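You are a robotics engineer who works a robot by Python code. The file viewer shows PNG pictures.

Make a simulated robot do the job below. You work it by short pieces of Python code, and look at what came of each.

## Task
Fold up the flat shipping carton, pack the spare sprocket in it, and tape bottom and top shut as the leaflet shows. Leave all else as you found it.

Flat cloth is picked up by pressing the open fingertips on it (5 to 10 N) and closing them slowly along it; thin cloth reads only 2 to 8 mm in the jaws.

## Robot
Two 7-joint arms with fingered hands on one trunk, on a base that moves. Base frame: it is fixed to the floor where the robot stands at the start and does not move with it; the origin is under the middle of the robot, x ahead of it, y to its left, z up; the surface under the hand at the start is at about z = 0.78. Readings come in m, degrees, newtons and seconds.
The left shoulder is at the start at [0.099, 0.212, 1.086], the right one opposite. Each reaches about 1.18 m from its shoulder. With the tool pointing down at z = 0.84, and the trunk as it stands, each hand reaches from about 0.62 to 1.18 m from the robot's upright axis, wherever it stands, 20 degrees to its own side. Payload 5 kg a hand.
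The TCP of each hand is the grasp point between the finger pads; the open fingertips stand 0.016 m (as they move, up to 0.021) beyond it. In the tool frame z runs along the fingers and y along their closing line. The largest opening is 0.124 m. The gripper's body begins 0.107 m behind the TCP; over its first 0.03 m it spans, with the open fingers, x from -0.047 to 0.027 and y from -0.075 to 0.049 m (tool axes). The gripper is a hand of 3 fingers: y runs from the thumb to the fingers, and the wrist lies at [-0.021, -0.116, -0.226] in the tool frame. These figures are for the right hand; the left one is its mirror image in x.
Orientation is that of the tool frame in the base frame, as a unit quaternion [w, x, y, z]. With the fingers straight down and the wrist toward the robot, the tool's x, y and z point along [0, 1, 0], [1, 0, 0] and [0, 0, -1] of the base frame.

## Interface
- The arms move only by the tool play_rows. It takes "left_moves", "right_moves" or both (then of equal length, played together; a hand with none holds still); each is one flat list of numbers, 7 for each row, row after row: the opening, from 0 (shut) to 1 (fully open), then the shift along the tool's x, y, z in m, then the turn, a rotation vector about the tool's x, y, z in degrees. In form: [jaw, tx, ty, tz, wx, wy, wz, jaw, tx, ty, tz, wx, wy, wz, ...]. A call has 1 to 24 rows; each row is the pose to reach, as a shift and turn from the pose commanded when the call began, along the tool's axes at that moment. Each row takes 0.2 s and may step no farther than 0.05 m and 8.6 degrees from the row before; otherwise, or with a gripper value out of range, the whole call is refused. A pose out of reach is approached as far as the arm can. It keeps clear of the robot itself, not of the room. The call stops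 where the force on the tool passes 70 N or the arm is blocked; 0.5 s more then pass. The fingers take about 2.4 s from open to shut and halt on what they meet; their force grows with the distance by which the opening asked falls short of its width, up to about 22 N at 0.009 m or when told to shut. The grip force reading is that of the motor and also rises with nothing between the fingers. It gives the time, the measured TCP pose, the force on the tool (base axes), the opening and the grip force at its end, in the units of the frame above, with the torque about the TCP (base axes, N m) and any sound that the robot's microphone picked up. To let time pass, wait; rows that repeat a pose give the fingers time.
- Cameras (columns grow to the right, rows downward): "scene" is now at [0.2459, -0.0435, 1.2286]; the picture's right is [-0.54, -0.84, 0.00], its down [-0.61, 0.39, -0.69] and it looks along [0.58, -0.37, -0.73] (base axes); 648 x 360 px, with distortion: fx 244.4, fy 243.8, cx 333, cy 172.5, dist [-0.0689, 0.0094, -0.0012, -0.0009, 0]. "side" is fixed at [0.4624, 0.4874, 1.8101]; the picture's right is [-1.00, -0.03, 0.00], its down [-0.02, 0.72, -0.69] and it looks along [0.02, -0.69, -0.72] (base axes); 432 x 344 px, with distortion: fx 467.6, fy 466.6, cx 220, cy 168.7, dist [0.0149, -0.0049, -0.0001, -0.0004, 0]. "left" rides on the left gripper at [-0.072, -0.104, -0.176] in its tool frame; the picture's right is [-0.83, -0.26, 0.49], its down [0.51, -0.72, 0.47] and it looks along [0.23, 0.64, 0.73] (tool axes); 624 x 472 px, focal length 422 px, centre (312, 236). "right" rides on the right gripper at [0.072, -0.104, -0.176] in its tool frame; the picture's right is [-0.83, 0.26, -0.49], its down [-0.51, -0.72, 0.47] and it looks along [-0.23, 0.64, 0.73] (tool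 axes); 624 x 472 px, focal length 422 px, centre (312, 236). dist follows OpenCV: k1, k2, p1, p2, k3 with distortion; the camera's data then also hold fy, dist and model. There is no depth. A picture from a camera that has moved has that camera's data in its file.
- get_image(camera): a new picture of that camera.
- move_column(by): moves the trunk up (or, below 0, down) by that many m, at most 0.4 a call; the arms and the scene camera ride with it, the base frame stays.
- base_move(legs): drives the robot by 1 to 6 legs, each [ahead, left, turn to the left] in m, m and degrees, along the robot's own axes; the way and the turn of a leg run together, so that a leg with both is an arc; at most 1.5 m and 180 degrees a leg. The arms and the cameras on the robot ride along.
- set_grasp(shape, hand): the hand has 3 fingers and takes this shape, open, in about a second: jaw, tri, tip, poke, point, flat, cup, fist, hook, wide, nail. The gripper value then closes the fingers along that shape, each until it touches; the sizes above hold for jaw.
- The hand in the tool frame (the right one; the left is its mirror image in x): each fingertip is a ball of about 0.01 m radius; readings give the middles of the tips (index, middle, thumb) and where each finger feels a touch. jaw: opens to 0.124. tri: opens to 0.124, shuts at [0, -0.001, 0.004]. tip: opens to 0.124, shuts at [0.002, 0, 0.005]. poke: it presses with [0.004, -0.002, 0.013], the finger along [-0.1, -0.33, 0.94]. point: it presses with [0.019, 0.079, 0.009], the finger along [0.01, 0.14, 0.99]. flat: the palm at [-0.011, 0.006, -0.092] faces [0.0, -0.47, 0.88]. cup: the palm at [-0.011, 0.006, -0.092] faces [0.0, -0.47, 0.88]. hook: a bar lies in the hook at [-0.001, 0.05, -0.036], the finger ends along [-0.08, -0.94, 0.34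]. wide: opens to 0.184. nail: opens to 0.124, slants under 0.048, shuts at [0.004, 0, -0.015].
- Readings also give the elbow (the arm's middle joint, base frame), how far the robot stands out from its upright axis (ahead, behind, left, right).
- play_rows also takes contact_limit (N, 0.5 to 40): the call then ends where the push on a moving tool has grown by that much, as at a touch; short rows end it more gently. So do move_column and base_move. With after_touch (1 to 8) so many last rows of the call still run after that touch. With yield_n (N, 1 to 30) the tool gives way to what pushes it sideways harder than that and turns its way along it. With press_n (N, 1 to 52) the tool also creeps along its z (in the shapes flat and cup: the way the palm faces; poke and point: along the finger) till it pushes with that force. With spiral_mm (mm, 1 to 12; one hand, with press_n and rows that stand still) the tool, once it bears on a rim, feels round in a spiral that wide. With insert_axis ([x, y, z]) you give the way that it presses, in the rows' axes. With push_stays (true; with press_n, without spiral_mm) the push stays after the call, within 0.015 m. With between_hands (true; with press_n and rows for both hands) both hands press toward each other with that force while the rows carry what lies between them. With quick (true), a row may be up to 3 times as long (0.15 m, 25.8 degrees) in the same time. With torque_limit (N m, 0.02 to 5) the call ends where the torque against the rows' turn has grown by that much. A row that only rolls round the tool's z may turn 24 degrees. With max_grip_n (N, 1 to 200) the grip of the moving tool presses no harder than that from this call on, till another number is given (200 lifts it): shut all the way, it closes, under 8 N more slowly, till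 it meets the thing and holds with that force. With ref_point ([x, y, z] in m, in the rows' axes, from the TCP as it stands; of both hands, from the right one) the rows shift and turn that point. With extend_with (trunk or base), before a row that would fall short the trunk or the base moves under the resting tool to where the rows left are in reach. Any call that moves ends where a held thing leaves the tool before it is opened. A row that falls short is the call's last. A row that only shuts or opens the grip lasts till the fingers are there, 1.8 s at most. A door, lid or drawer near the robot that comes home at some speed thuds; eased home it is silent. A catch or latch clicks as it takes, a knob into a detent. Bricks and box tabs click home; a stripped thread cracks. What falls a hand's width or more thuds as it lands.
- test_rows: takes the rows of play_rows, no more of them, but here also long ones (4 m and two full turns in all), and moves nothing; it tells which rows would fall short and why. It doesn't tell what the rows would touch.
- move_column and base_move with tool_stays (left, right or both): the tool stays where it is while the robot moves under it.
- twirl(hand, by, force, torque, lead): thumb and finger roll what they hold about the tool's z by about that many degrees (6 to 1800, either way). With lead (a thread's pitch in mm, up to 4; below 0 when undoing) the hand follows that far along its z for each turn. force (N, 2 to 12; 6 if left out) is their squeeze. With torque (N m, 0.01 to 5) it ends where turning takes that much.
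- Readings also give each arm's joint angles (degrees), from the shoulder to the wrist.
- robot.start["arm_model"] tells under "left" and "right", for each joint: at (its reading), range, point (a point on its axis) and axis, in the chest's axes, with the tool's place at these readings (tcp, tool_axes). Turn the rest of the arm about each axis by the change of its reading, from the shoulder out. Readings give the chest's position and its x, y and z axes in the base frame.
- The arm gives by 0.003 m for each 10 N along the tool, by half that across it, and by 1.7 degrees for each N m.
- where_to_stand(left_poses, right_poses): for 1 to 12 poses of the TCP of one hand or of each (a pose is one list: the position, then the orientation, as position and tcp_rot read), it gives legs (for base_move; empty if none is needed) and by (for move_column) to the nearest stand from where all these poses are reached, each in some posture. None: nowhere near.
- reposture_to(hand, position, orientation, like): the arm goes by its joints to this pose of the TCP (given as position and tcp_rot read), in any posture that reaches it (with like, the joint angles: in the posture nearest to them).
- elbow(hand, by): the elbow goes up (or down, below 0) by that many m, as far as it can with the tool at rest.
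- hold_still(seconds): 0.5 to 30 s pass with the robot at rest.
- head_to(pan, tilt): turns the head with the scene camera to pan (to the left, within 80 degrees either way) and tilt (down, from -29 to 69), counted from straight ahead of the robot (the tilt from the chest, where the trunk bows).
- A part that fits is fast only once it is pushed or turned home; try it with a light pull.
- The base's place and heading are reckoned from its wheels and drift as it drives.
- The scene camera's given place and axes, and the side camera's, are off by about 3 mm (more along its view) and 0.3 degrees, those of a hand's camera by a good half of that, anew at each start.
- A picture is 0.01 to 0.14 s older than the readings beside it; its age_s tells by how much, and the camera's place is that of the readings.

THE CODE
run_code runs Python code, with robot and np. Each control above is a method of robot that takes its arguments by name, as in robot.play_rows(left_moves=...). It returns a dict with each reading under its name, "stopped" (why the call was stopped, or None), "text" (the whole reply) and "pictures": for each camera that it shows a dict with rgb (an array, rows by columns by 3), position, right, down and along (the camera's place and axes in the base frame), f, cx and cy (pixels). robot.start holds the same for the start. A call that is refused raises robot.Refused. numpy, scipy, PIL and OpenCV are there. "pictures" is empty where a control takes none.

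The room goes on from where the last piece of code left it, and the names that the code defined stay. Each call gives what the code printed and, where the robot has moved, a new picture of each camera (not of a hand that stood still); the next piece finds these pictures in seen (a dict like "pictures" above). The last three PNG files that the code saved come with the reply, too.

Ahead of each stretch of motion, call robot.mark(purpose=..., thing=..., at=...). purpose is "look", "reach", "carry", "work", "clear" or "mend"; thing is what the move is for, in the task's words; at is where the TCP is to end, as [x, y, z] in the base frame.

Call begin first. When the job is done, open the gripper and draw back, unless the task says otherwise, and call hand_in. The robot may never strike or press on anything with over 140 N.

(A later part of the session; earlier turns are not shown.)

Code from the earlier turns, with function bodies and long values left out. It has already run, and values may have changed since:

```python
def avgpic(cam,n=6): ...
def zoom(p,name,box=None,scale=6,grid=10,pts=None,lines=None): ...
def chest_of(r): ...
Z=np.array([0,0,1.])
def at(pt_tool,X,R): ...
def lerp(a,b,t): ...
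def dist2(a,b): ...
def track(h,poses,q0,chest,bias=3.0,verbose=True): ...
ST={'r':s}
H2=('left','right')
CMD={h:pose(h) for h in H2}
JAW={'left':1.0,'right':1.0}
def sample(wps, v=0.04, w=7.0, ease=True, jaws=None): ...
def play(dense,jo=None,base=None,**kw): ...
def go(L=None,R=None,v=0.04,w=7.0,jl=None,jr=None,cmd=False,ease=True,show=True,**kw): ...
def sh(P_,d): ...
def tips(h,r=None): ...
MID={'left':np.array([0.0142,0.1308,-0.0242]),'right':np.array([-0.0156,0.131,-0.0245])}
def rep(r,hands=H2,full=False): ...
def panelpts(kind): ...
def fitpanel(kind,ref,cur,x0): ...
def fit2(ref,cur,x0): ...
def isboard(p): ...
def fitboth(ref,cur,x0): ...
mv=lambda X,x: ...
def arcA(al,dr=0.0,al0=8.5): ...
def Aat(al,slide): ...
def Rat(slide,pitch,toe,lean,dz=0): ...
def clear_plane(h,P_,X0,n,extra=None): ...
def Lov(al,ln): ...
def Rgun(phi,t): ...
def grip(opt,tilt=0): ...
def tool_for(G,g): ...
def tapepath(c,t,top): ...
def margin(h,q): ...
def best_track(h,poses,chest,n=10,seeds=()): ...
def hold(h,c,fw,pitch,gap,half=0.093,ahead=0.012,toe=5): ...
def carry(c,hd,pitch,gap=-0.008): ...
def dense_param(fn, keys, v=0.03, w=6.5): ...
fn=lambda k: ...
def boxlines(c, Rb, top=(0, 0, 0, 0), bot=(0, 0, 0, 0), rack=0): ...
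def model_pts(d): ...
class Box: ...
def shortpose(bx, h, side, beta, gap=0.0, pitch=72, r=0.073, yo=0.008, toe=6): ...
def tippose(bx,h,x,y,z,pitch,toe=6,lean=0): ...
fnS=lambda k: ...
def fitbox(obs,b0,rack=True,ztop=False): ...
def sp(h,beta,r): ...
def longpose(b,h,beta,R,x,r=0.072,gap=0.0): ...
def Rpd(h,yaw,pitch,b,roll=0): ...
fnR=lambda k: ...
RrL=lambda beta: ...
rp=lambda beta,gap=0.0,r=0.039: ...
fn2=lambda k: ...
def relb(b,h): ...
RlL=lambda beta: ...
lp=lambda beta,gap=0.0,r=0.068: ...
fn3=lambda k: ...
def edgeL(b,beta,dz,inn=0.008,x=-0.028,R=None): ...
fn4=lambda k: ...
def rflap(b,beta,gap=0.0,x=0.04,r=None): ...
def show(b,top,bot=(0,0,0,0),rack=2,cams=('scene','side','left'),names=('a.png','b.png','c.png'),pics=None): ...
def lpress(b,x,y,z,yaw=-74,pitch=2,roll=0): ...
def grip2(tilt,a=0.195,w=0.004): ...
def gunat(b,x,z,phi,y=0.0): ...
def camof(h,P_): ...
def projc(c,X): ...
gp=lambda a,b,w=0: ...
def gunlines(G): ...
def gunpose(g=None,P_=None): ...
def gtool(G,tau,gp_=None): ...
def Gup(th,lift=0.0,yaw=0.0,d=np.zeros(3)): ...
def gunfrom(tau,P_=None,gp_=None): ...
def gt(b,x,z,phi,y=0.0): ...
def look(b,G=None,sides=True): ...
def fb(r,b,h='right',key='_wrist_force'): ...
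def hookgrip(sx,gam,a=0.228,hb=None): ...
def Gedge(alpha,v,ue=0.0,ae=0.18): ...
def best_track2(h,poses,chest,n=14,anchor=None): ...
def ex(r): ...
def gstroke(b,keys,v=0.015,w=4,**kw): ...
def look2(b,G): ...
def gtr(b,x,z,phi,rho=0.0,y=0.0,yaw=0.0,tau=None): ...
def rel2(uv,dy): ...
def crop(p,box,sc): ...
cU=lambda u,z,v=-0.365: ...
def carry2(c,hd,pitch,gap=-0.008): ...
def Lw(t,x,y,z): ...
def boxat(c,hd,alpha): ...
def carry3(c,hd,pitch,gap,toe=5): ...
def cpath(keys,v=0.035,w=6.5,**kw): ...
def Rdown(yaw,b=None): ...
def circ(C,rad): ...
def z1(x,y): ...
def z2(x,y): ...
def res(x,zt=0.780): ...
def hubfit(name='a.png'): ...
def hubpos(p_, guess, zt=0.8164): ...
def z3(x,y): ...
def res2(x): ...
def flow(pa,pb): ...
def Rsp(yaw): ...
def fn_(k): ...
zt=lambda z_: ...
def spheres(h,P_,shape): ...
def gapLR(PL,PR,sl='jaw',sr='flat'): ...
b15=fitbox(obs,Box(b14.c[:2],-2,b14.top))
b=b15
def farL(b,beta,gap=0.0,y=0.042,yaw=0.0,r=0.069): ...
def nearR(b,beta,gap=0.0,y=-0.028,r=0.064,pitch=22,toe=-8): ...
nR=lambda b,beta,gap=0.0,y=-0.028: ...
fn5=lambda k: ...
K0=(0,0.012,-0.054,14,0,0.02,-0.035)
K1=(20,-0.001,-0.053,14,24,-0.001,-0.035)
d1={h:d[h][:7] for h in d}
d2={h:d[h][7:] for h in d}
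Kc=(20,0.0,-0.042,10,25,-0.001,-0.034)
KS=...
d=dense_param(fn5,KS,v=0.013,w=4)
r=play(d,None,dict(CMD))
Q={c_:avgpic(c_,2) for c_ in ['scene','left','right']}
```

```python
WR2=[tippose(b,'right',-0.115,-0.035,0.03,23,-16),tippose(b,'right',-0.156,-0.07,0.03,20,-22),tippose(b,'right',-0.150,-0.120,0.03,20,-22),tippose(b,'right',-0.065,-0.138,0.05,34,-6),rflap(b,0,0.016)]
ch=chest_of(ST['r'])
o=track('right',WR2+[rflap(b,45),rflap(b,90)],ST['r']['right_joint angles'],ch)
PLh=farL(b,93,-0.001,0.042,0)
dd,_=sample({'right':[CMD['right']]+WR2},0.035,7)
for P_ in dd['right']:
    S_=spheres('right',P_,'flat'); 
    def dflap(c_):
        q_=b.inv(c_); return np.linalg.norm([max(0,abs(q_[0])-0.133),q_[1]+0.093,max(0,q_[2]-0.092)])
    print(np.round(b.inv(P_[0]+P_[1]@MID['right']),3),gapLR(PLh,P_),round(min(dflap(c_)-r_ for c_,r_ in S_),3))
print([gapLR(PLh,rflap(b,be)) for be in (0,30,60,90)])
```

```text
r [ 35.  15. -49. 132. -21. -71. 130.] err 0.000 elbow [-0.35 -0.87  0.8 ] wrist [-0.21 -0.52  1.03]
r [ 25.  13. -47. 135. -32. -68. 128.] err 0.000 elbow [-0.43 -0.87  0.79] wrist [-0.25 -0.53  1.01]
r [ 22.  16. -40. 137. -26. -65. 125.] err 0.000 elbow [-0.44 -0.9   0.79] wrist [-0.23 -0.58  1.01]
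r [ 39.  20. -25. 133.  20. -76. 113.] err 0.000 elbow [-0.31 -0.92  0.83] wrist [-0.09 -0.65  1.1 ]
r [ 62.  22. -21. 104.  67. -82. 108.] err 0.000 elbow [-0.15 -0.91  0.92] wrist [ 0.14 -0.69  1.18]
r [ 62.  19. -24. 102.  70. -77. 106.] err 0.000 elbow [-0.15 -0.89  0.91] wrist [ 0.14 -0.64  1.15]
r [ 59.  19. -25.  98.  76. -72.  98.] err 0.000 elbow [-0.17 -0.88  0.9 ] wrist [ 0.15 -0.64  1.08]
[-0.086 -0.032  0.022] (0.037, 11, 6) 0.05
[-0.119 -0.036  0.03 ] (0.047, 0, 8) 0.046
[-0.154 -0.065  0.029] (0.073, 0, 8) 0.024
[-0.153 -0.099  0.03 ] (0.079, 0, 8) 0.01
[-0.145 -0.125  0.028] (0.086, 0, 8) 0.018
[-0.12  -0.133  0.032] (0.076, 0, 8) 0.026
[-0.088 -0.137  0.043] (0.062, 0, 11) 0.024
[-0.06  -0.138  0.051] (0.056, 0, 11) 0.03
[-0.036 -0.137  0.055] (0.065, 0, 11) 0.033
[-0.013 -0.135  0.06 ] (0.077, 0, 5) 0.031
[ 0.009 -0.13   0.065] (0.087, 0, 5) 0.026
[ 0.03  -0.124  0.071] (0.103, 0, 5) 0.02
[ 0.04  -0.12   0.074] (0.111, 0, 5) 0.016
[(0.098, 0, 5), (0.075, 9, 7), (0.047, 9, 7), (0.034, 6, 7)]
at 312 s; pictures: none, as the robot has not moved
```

```python
d=dense_param(fn5,[KS[-1],(78,-0.001,0.042,0,87,-0.002,-0.030),(93,-0.001,0.042,0,86,-0.001,-0.030)],v=0.011,w=4)
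r=play(d,None,dict(CMD)); rep(r); print(fb(r,b,'left'),fb(r,b,'right')); print(relb(b,'left'),np.round(b.inv(tips('left')[2]),4))
WR2[1]=tippose(b,'right',-0.162,-0.07,0.03,20,-22); WR2[2]=tippose(b,'right',-0.156,-0.122,0.03,20,-22)
if not r['stopped'] and r['left_wrist_force'][2]<16:
    robot.mark(purpose='reach',thing='right top long flap of the carton',at=[float(x) for x in WR2[-1][0]])
    r=go(R=WR2,v=0.036,w=7,cmd=True); rep(r,('left',)); print(fb(r,b,'left'),relb(b,'left'),relb(b,'right'))
Q={c_:avgpic(c_,2) for c_ in ['scene','left','right']}
o_=show(b15,(91,91,0,0),None,rack=-1.5,cams=('left','right','scene'),names=('a.png','b.png','c.png'),pics=Q)
```

```text
l t=313.7 p [0.4497, -0.3484, 0.8926] F [2.9, -0.5, 5.9] M [0.03, -0.09, 0.03] w 0.1103 g 0.0 q [ 98  43 -86 109  39 -78  79]
   touch [None, array([ 0.5183, -0.3413,  0.8762]), array([ 0.381 , -0.3447,  0.8791])]
r t=313.7 p [0.3241, -0.3015, 0.9413] F [0.0, 0.1, 0.1] M [-0.09, -0.1, 0.05] w 0.119 g 0.2 q [ 43  18 -51 126 -12 -70 134]
   touch [None, array([ 0.3871, -0.4151,  0.8797]), None]
   stops so far 1, the hardest at 72 N
(array([ 2.93, -0.31,  5.9 ]), array([ 0.036, -0.088,  0.03 ])) (array([-0.01,  0.1 ,  0.1 ]), array([-0.083, -0.106,  0.05 ]))
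('tips', [[0.0608, 0.0287, 0.0065], [0.0617, 0.054, 0.0064]], 'touch', [None, [0.0636, 0.0495, -0.0055], [-0.0732, 0.0374, -0.0026]]) [-0.0706  0.0379  0.007 ]
r t=317.7 p [0.4315, -0.4579, 1.0635] F [-0.3, -0.2, 0.0] M [-0.01, -0.03, -0.01] w 0.119 g 0.1 q [ 69  33 -35 103  76 -69 111]
   stops so far 1, the hardest at 72 N
l t=317.7 p [0.4479, -0.3491, 0.8933] F [-0.9, 0.4, 6.7] M [0.04, 0.04, -0.02] w 0.1106 g 0.0 q [ 98  43 -86 109  39 -78  78]
   touch [None, array([ 0.5164, -0.3406,  0.8773]), array([ 0.3809, -0.3448,  0.8796])]
   stops so far 1, the hardest at 72 N
(array([-0.92,  0.34,  6.7 ]), array([ 0.037,  0.042, -0.02 ])) ('tips', [[0.059, 0.0278, 0.0066], [0.0597, 0.0523, 0.0059]], 'touch', [None, [0.0617, 0.0501, -0.0044], [-0.0733, 0.0373, -0.0021]]) ('tips', [[0.0628, -0.1222, 0.0993], [0.0443, -0.1176, 0.0714]], 'touch', [])
at 318 s; pictures: scene, right, left, side, a.png, b.png, c.png
```

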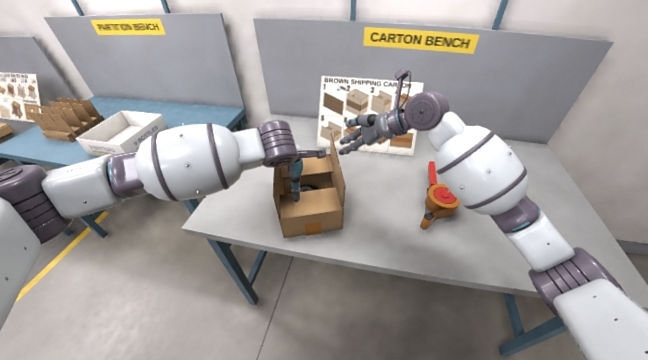

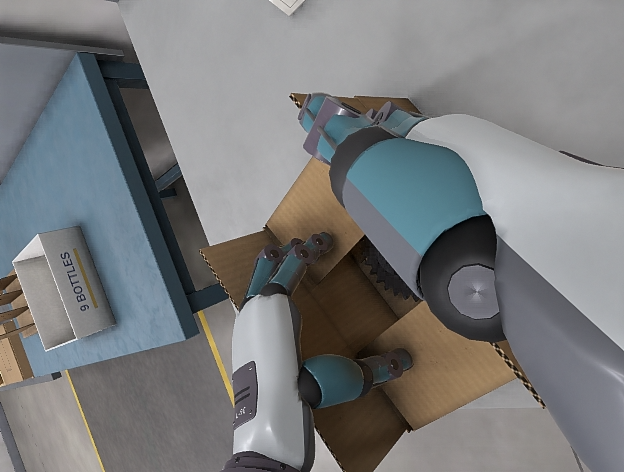

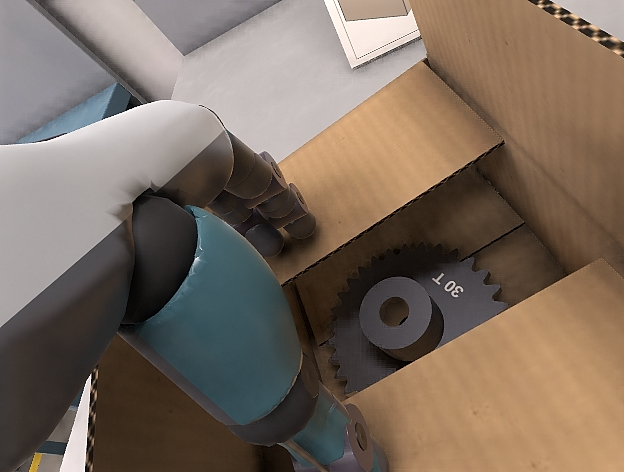

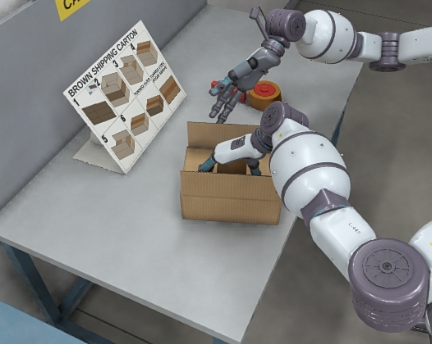

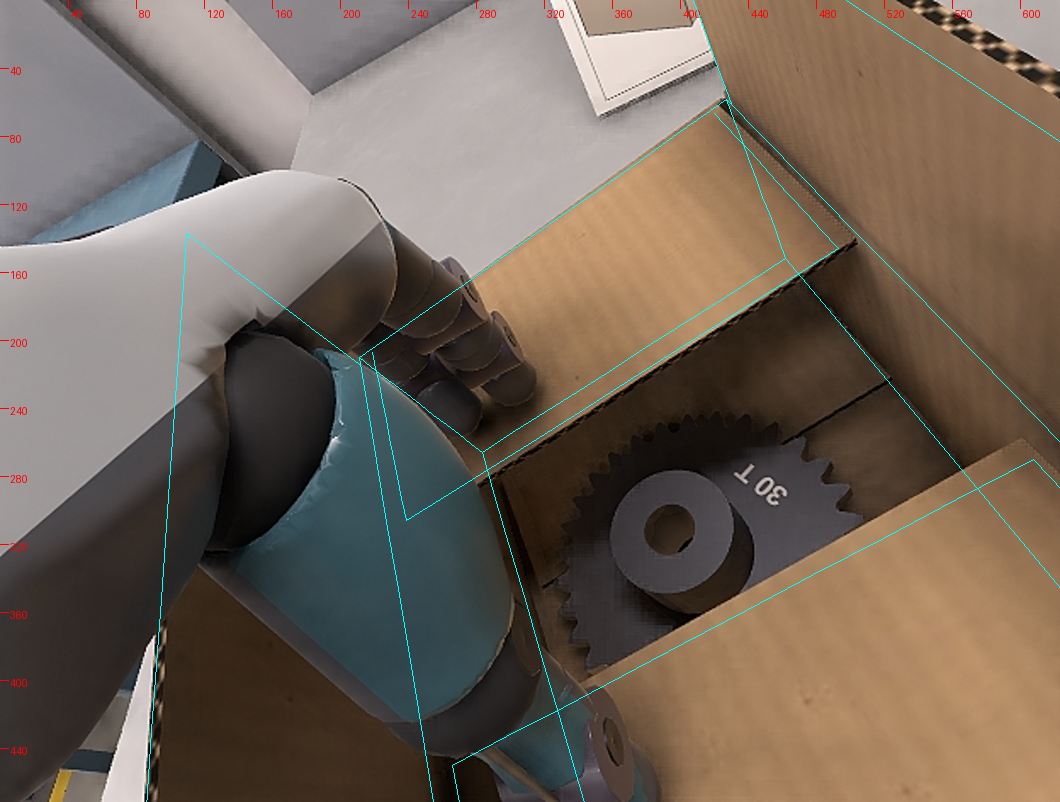

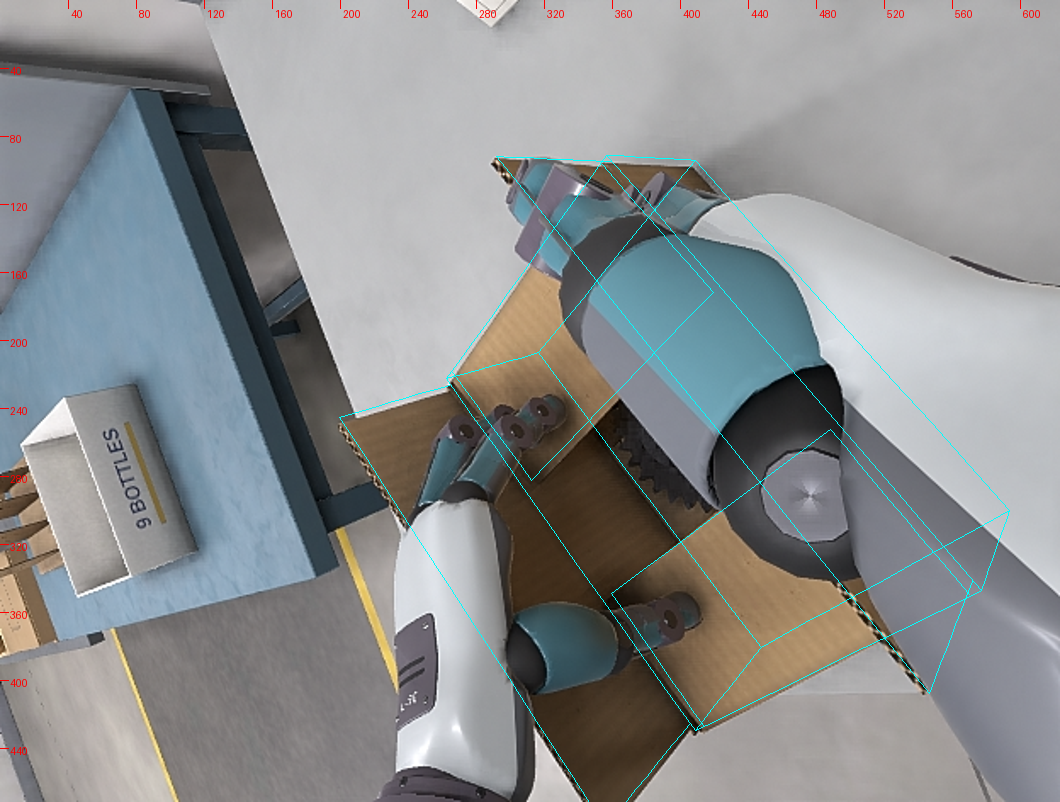

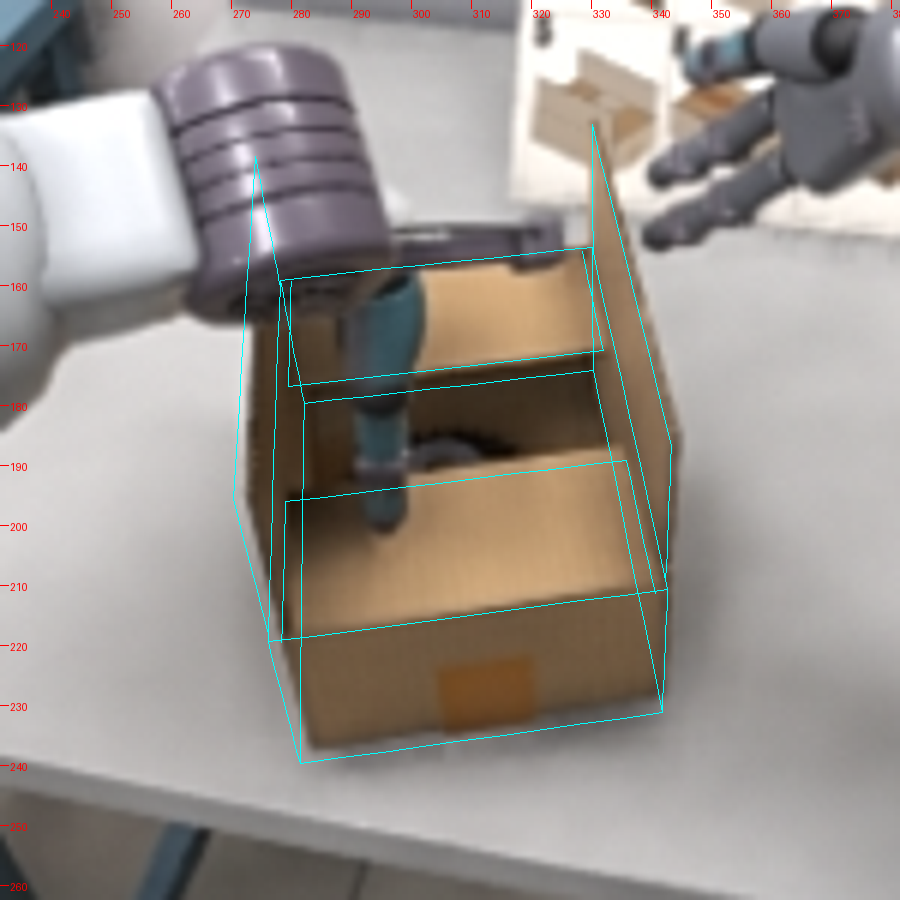

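```python
robot.mark(purpose='work',thing='right top long flap of the carton',at=[float(x) for x in rflap(b,88,-0.006)[0]])
PL0=CMD['left']; PL1=sh(PL0,-Z*0.002)
fn6=lambda k:{'left':lerp(PL0,PL1,k[2]),'right':rflap(b,k[0],k[1])}
r=play(dense_param(fn6,[(0,0.016,0),(0,0.0,1),(16,-0.002,1)],v=0.006),None,dict(CMD),contact_limit=11); rep(r); print(fb(r,b,'left'),fb(r,b,'right'),relb(b,'right'))
if not r['stopped'] and np.linalg.norm(r['right_wrist_force'])<9:
    r=go(R=[rflap(b,35,-0.003),rflap(b,50,-0.004),rflap(b,65,-0.006)],cmd=True,v=0.013); print(fb(r,b,'left'),fb(r,b,'right'),relb(b,'right'))
Q={c_:avgpic(c_,2) for c_ in ['scene','left','right']}
o_=show(b15,(91,91,0,65),None,rack=-1.5,cams=('left','right','scene'),names=('a.png','b.png','c.png'),pics=Q)
```

```text
l t=319.8 p [0.4485, -0.3494, 0.8905] F [0.9, 0.5, 5.1] M [0.08, 0.0, -0.03] w 0.1117 g 0.0 q [ 98  43 -86 108  39 -78  79]
   touch [None, array([ 0.516 , -0.3424,  0.8742]), array([ 0.3818, -0.3453,  0.8784])]
r t=319.8 p [0.4319, -0.4279, 1.0653] F [-0.8, -5.0, 1.2] M [-0.61, 0.05, -0.34] w 0.119 g 0.1 q [ 70  31 -36 104  74 -69 113]
   touch [None, array([ 0.4894, -0.4697,  0.9505]), None]
   stops so far 1, the hardest at 72 N
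(array([0.87, 0.56, 5.1 ]), array([ 0.08 ,  0.005, -0.03 ])) (array([-0.48, -5.04,  1.2 ]), array([-0.612,  0.011, -0.34 ])) ('tips', [[0.0612, -0.0901, 0.0998], [0.0425, -0.0895, 0.0704]], 'touch', [None, [0.0429, -0.0805, 0.0688], None])
r t=321.4 p [0.4328, -0.3909, 1.033] F [2.1, -4.7, 5.6] M [-0.73, -0.56, -0.27] w 0.119 g 0.0 q [ 66  27 -36 100  78 -64 105]
   touch [None, array([ 0.498 , -0.4163,  0.9092]), None]
   stops so far 1, the hardest at 72 N
(array([-0.29,  1.38,  5.  ]), array([ 0.085,  0.076, -0.05 ])) (array([ 2.39, -4.56,  5.6 ]), array([-0.693, -0.605, -0.27 ])) ('tips', [[0.0646, -0.0382, 0.065], [0.0457, -0.029, 0.0386]], 'touch', [None, [0.0481, -0.0266, 0.0275], None])
at 321 s; pictures: scene, right, side, a.png, b.png, c.png
```

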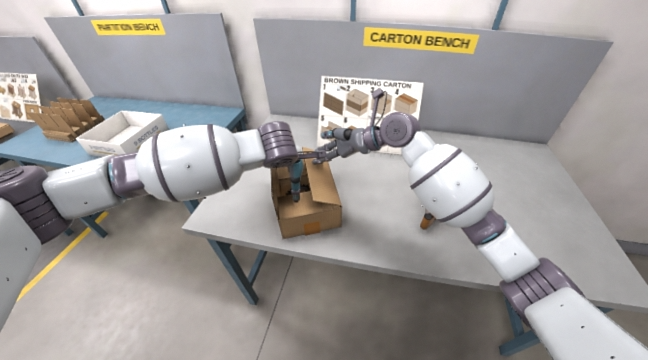

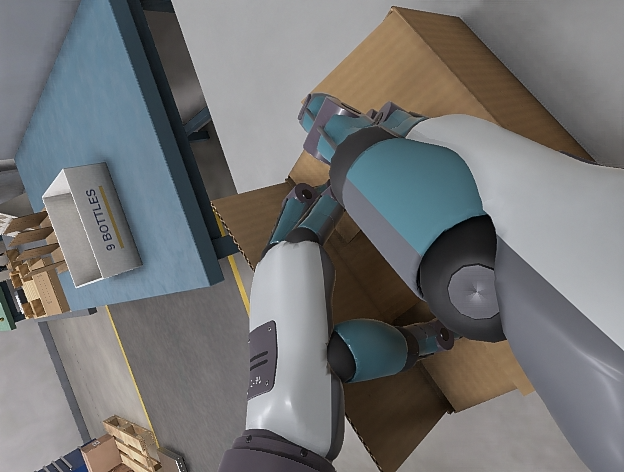

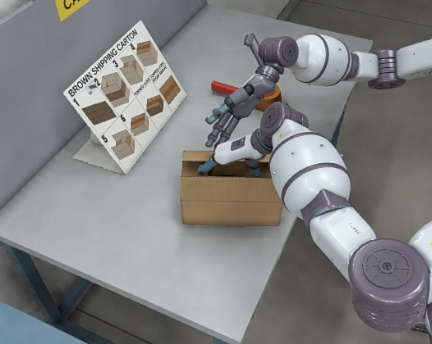

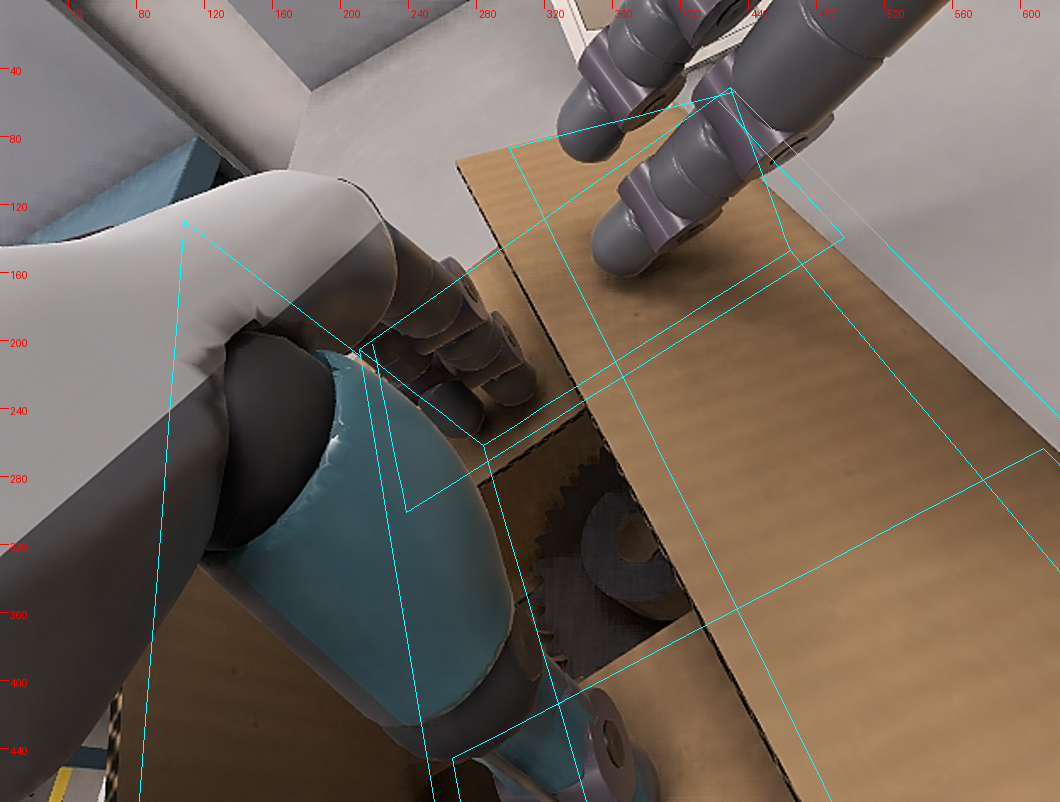

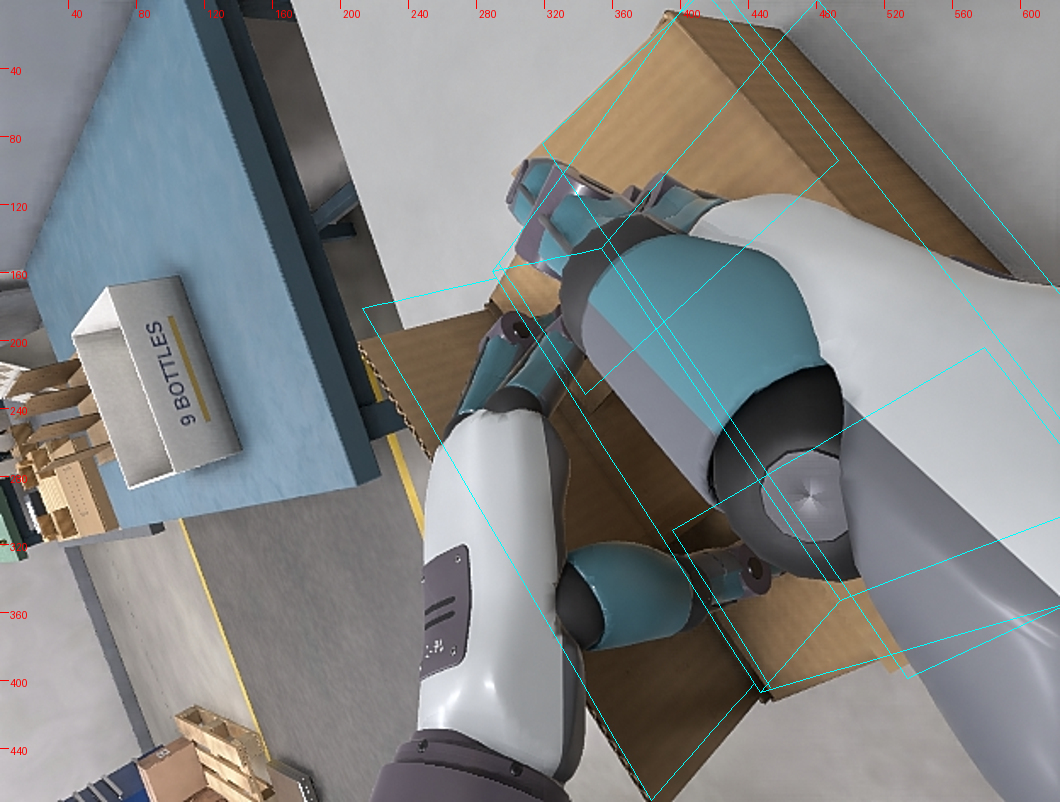

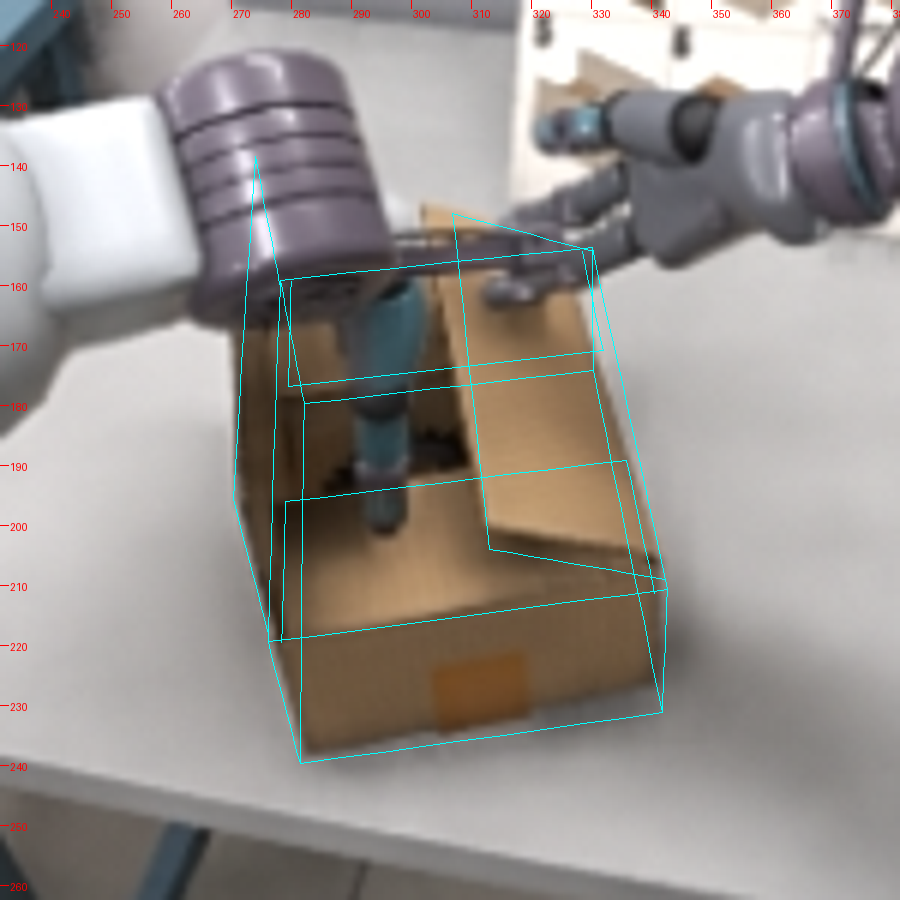

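```python
Rn=Q['right']; Ln=Q['left']
zoom(Rn,'a.png',(260,0,500,200),4.5,10); zoom(Rn,'b.png',(380,330,580,472),5,10)
obs=[(Rn,(393,7.6),(0.131,-0.092,0)),(Rn,(459.4,17.3),(0.132,-0.093,-0.1017)),(Rn,(287.6,180),(0.131,0.091,0)),(Rn,(450,410),(-0.131,0.091,0))]
obs=[(p_,np.array(uv,float),X) for p_,uv,X in obs]
b16=fitbox(obs,b15)
print(b15.inv(b16.c))
```

```text
[ 0.4511 -0.3755  0.4667 -1.2638  0.8817] [ 0.1689 -0.3758] res [ 0.2  0.8 -0.3 -0.5 -2.  -2.   0.7  2.1]
[-0.0013  0.0111 -0.8817]
at 321 s; pictures: a.png, b.png
```

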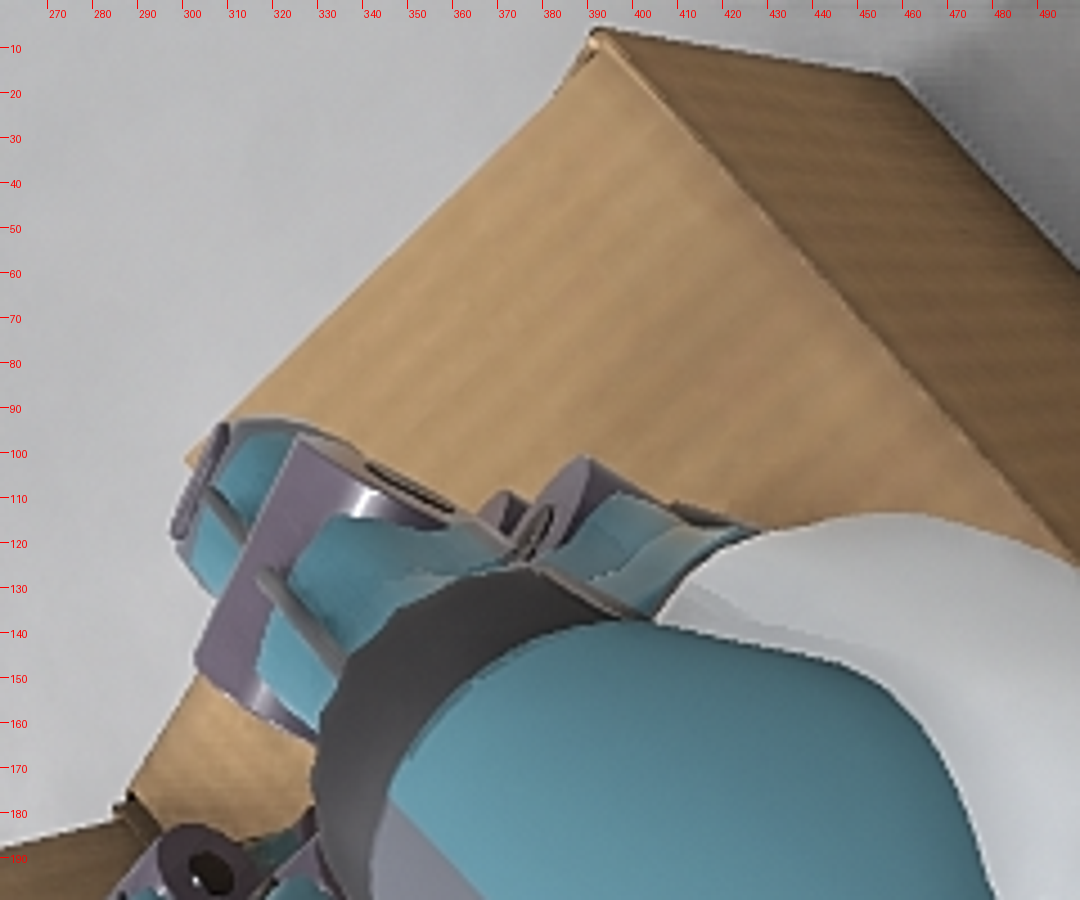

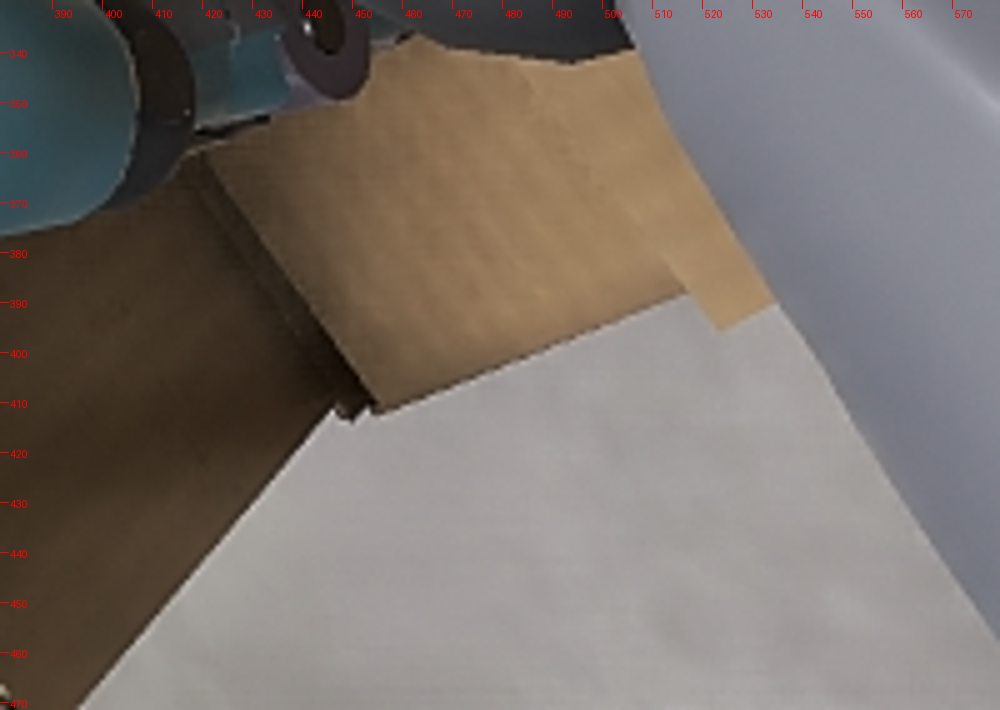

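```python
b=b16
print('right tip',np.round(b.inv(tips('right')[1]),4),'cmd',np.round(b.inv(CMD['right'][0]+CMD['right'][1]@MID['right']),4),'left tips',np.round([b.inv(t) for t in tips('left')],3).tolist())
RlE=Rpd('left',-66,8,b)
PL0=CMD['left']
PRE_L=at(MID['left'],b.P(-0.028,0.105,0.135),RlE)
WL=[sh(PL0,Z*0.022+b.y*0.008),(b.P(-0.008,0.042,0.085),Rdown(-4,b)),(b.P(-0.018,0.08,0.130),Rpd('left',-18,25,b)),(b.P(-0.05,0.155,0.112),Rpd('left',-46,15,b)),PRE_L]
WRr=[rflap(b,69,-0.006,x=0.046,r=0.064),rflap(b,80,-0.006,x=0.044,r=0.066),rflap(b,88,-0.006,x=0.044,r=0.066)]+[rflap(b,88,-0.006,x=0.044,r=0.066)]*2
print([np.round(b.inv(w[0]+w[1]@MID['right']),4).tolist() for w in WRr[:3]])
dd,_=sample({'left':[PL0]+WL,'right':[CMD['right']]+WRr},0.03,7)
def dflapL(c_):
    q_=b.inv(c_); return np.linalg.norm([max(0,abs(q_[0])-0.133),q_[1]-0.092,max(0,q_[2]-0.094)])
for PL_,PR_ in zip(dd['left'],dd['right']):
    print(np.round(b.inv(PL_[0]),3),np.round(b.inv(PR_[0]+PR_[1]@MID['right']),3),gapLR(PL_,PR_),round(min(dflapL(c_)-r_ for c_,r_ in spheres('left',PL_,'jaw')),3))
print('flat',round(min(dflapL(c_)-r_ for c_,r_ in spheres('left',PRE_L,'flat')),3))
ch=chest_of(ST['r'])
o=track('left',WL+[edgeL(b,0,-0.01),edgeL(b,58,-0.007),lpress(b,-0.029,-0.027,-0.002,-73,1.5),lpress(b,-0.022,0.056,-0.010,-73,10)],ST['r']['left_joint angles'],ch)
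```

```text
right tip [ 0.044  -0.0434  0.0386] cmd [ 0.0382 -0.0439  0.0368] left tips [[0.061, 0.013, 0.006], [0.063, 0.037, 0.006], [-0.069, 0.031, 0.008]]
[[0.046, -0.0331, 0.0304], [0.044, -0.0264, 0.0193], [0.044, -0.0243, 0.0103]]
[-0.001  0.033  0.021] [ 0.044 -0.037  0.033] (0.039, 6, 7) 0.031
[-0.002  0.038  0.051] [ 0.045 -0.03   0.026] (0.039, 6, 6) 0.031
[-0.007  0.041  0.081] [ 0.044 -0.027  0.02 ] (0.045, 6, 6) 0.029
[-0.012  0.054  0.109] [ 0.044 -0.026  0.015] (0.07, 6, 6) 0.018
[-0.017  0.076  0.129] [ 0.044 -0.025  0.011] (0.092, 6, 8) 0.018
[-0.023  0.094  0.129] [ 0.044 -0.024  0.01 ] (0.106, 6, 8) 0.027
[-0.029  0.112  0.126] [ 0.044 -0.024  0.01 ] (0.12, 6, 8) 0.025
[-0.037  0.13   0.121] [ 0.044 -0.024  0.01 ] (0.133, 6, 6) 0.024
[-0.046  0.147  0.115] [ 0.044 -0.024  0.01 ] (0.146, 6, 6) 0.02
[-0.055  0.164  0.107] [ 0.044 -0.024  0.01 ] (0.16, 6, 6) 0.02
[-0.067  0.18   0.094] [ 0.044 -0.024  0.01 ] (0.172, 6, 10) 0.022
[-0.08   0.196  0.077] [ 0.044 -0.024  0.01 ] (0.185, 7, 7) 0.032
[-0.088  0.204  0.067] [ 0.044 -0.024  0.01 ] (0.191, 7, 7) 0.039
flat 0.032
l [ 98.  44. -84. 110.  41. -79.  78.] err 0.000 elbow [-0.24 -0.01  1.16] wrist [ 0.04 -0.36  1.14]
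l [102.  46. -82. 113.  45. -82.  77.] err 0.000 elbow [-0.24 -0.01  1.18] wrist [ 0.03 -0.35  1.19]
l [104.  54. -80. 118.  50. -72.  62.] err 0.000 elbow [-0.3   0.04  1.21] wrist [-0.01 -0.3   1.23]
l [ 97.  72. -79. 121.  63. -40.  25.] err 0.000 elbow [-0.44  0.09  1.21] wrist [-0.08 -0.16  1.19]
l [ 88.  79. -78. 117. 110. -26. -37.] err 0.000 elbow [-0.5   0.1   1.21] wrist [-0.11 -0.07  1.12]
l [ 84.  76. -79. 115. 105. -22. -35.] err 0.000 elbow [-0.48  0.1   1.19] wrist [-0.1  -0.09  1.08]
l [ 85.  67. -82. 114.  83. -20. -14.] err 0.000 elbow [-0.42  0.08  1.16] wrist [-0.07 -0.17  1.04]
l [ 70.  59. -71. 104. 114. -19. -57.] err 0.000 elbow [-0.4   0.05  1.08] wrist [-0.04 -0.17  0.95]
l [ 72.  67. -71. 104. 112. -28. -53.] err 0.000 elbow [-0.44  0.07  1.12] wrist [-0.05 -0.1   0.99]
at 321 s; pictures: none, as the robot has not moved
```

```python
robot.mark(purpose='reach',thing='left top long flap of the carton',at=[float(x) for x in PRE_L[0]])
r=go(L=WL,R=WRr,jl=[1.0]*5,v=0.03,w=7,cmd=True); print(fb(r,b,'right'),relb(b,'right'))
if not r['stopped']:
    r=robot.set_grasp(shape='flat',hand='left'); rep(r); JAW['left']=1.0; print(relb(b,'left'))
Q={c_:avgpic(c_,2) for c_ in ['scene','left','right']}
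o_=show(b16,(90,90,0,90),None,rack=-1.3,cams=('left','right','scene'),names=('a.png','b.png','c.png'),pics=Q)
```

```text
l t=325.4 p [0.3615, -0.1722, 0.9477] F [-0.2, -0.1, -0.9] M [0.0, 0.01, 0.01] w 0.1232 g 0.0 q [ 93  80 -83 117 110 -25 -37]
r t=325.4 p [0.4348, -0.3793, 1.0115] F [-2.1, 2.1, 8.0] M [0.16, -0.25, 0.13] w 0.119 g 0.0 q [ 65  24 -36  93  87 -65  94]
   touch [None, array([ 0.5011, -0.3926,  0.8859]), None]
   stops so far 1, the hardest at 72 N
(array([-2.08,  2.12,  8.  ]), array([ 0.158, -0.251,  0.13 ])) ('tips', [[0.0676, -0.0258, 0.0408], [0.0476, -0.0217, 0.0143]], 'touch', [None, [0.0498, -0.0175, 0.0042], None])
l t=326.3 p [0.361, -0.1727, 0.9478] F [-0.6, -0.1, 0.9] M [-0.03, 0.02, -0.03] w 0.0001 g 0.0 q [ 93  80 -84 117 110 -25 -37]
r t=326.3 p [0.434, -0.3799, 1.012] F [-4.6, 0.0, 10.8] M [-0.11, -0.26, -0.06] w 0.119 g 0.1 q [ 65  24 -36  93  87 -65  94]
   touch [None, array([ 0.5015, -0.3915,  0.8841]), None]
   stops so far 1, the hardest at 72 N
('tips', [[-0.0617, 0.1076, 0.1282], [-0.027, 0.106, 0.1318]], 'touch', [])
at 326 s; pictures: scene, right, left, side, a.png, b.png, c.png
```

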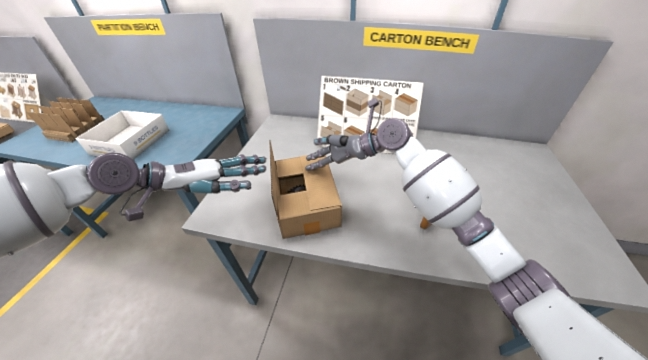

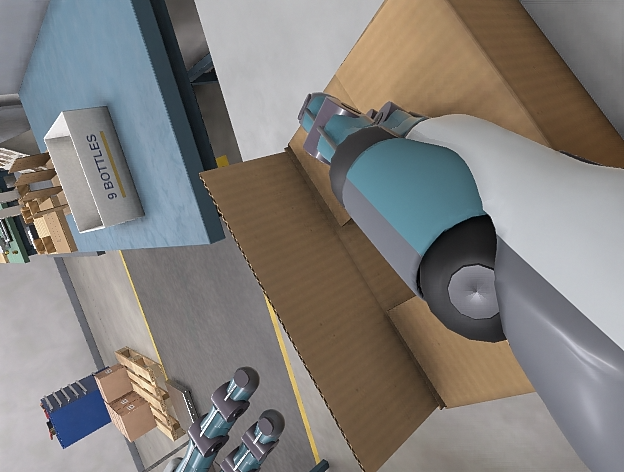

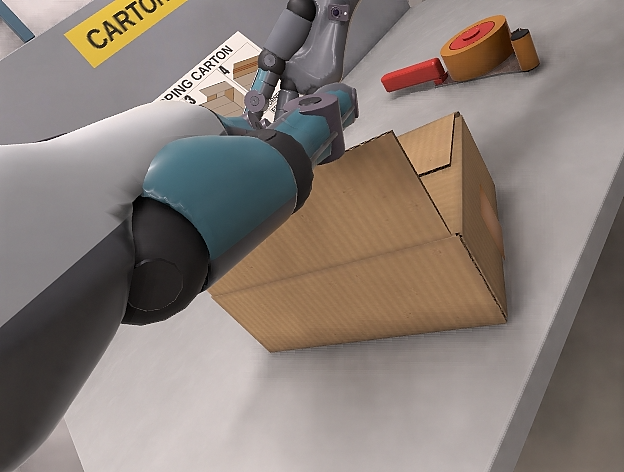

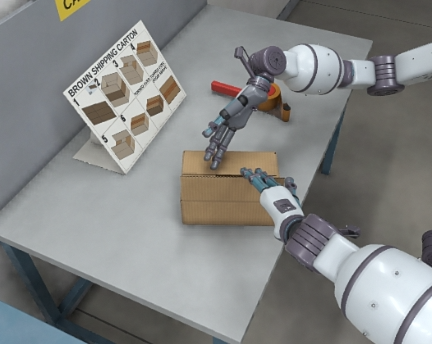

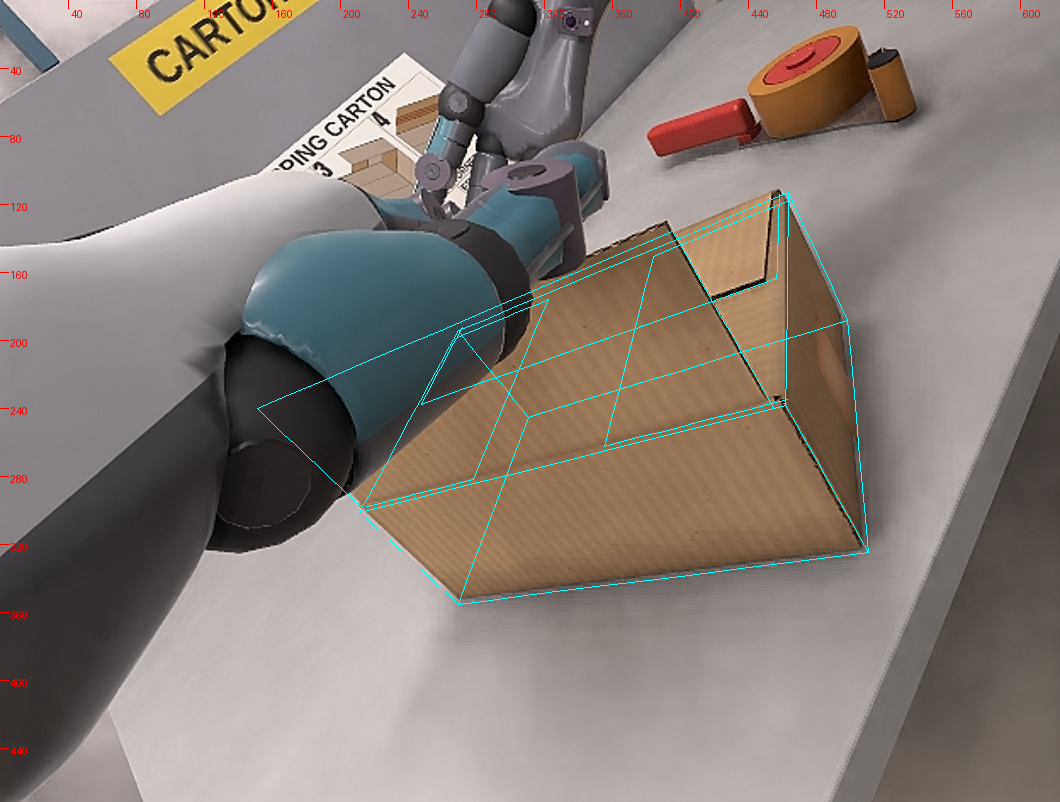

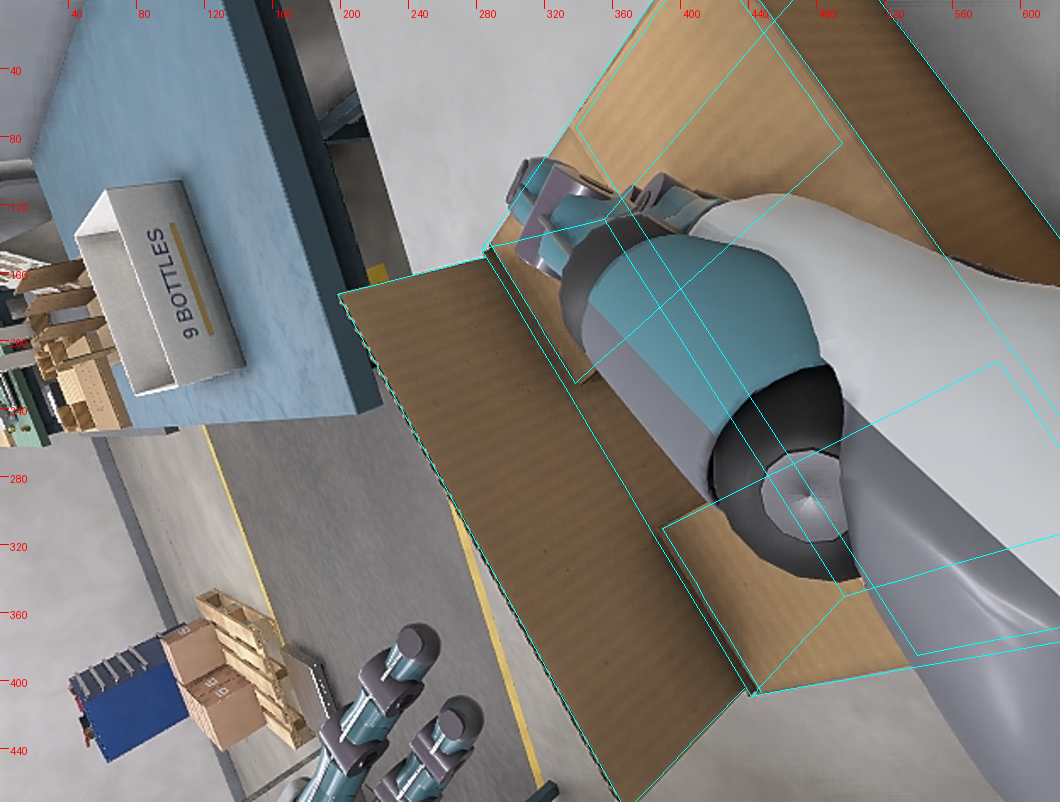

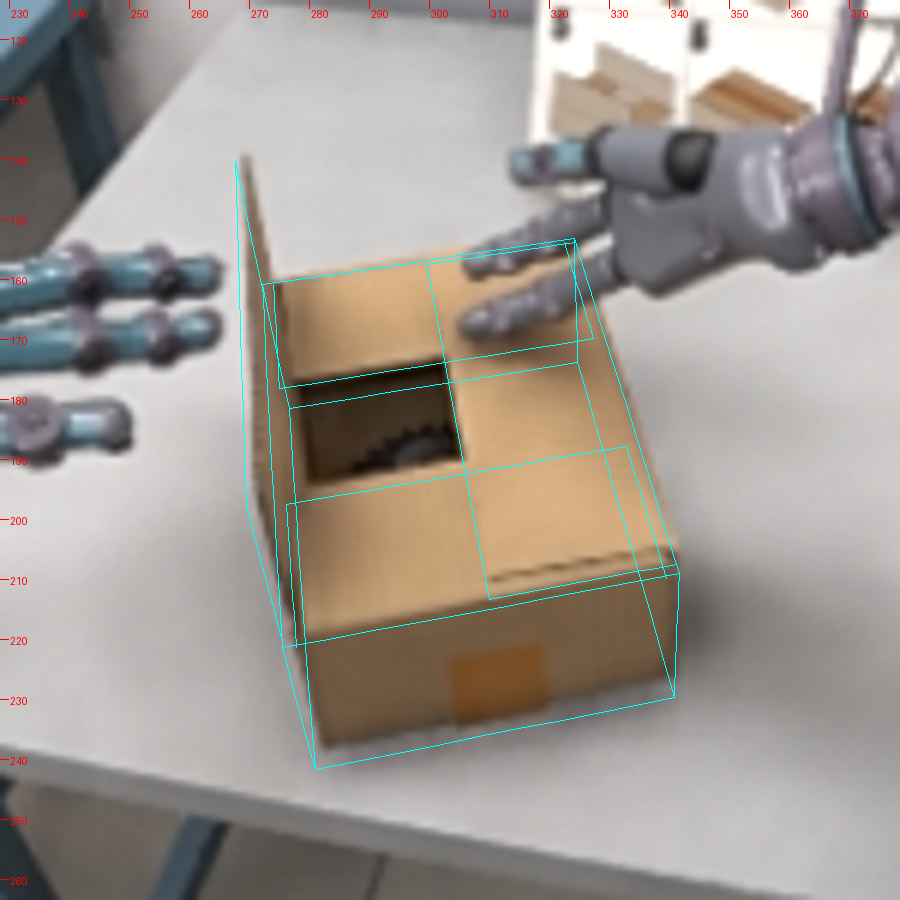

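```python
robot.mark(purpose='work',thing='left top long flap of the carton',at=[float(x) for x in lpress(b,-0.029,-0.027,-0.002,-73,1.5)[0]])
fn4=lambda k:{'left':edgeL(b,k[0],k[1],k[2],R=RlE)}
K0=[0,0.036,-0.0135]; print(dist2(fn4(K0)['left'],CMD['left']))
r=play(dense_param(fn4,[K0,[0,0.014,0.006],[0,0.0,0.007],[1.5,-0.010,0.008],[10,-0.013,0.008],[22,-0.013,0.008]],v=0.009),None,{'left':CMD['left']}); rep(r)
print(fb(r,b,'left'),relb(b,'left')); 
Q={c_:avgpic(c_,2) for c_ in ['scene','left','right']}
o_=show(b16,(90,90,22,90),None,rack=-1.3,cams=('left','right','scene'),names=('a.png','b.png','c.png'),pics=Q)
```

```text
(np.float64(2.7755575615628914e-17), np.float64(2.697916347546112e-15))
l t=329.1 p [0.3623, -0.2292, 0.8958] F [0.4, 2.3, 7.5] M [-0.71, -0.34, -0.04] w 0.119 g 0.2 q [ 93  73 -89 116  99 -17 -28]
   touch [array([ 0.3799, -0.3042,  0.97  ]), array([ 0.4144, -0.3028,  0.9709]), array([ 0.3275, -0.2998,  0.9668])]
r t=329.1 p [0.4323, -0.3793, 1.0127] F [-2.6, 0.7, 11.2] M [-0.01, -0.39, 0.04] w 0.119 g 0.0 q [ 65  24 -36  93  87 -65  93]
   touch [None, array([ 0.4995, -0.3932,  0.8843]), None]
   stops so far 1, the hardest at 72 N
(array([0.42, 2.3 , 7.5 ]), array([-0.713, -0.334, -0.04 ])) ('tips', [[-0.0623, 0.0491, 0.0879], [-0.0267, 0.0491, 0.0864]], 'touch', [[-0.0706, 0.0719, 0.0883], [-0.0361, 0.073, 0.0892], [-0.123, 0.0767, 0.0851]])
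at 329 s; pictures: scene, left, side, a.png, b.png, c.png
```

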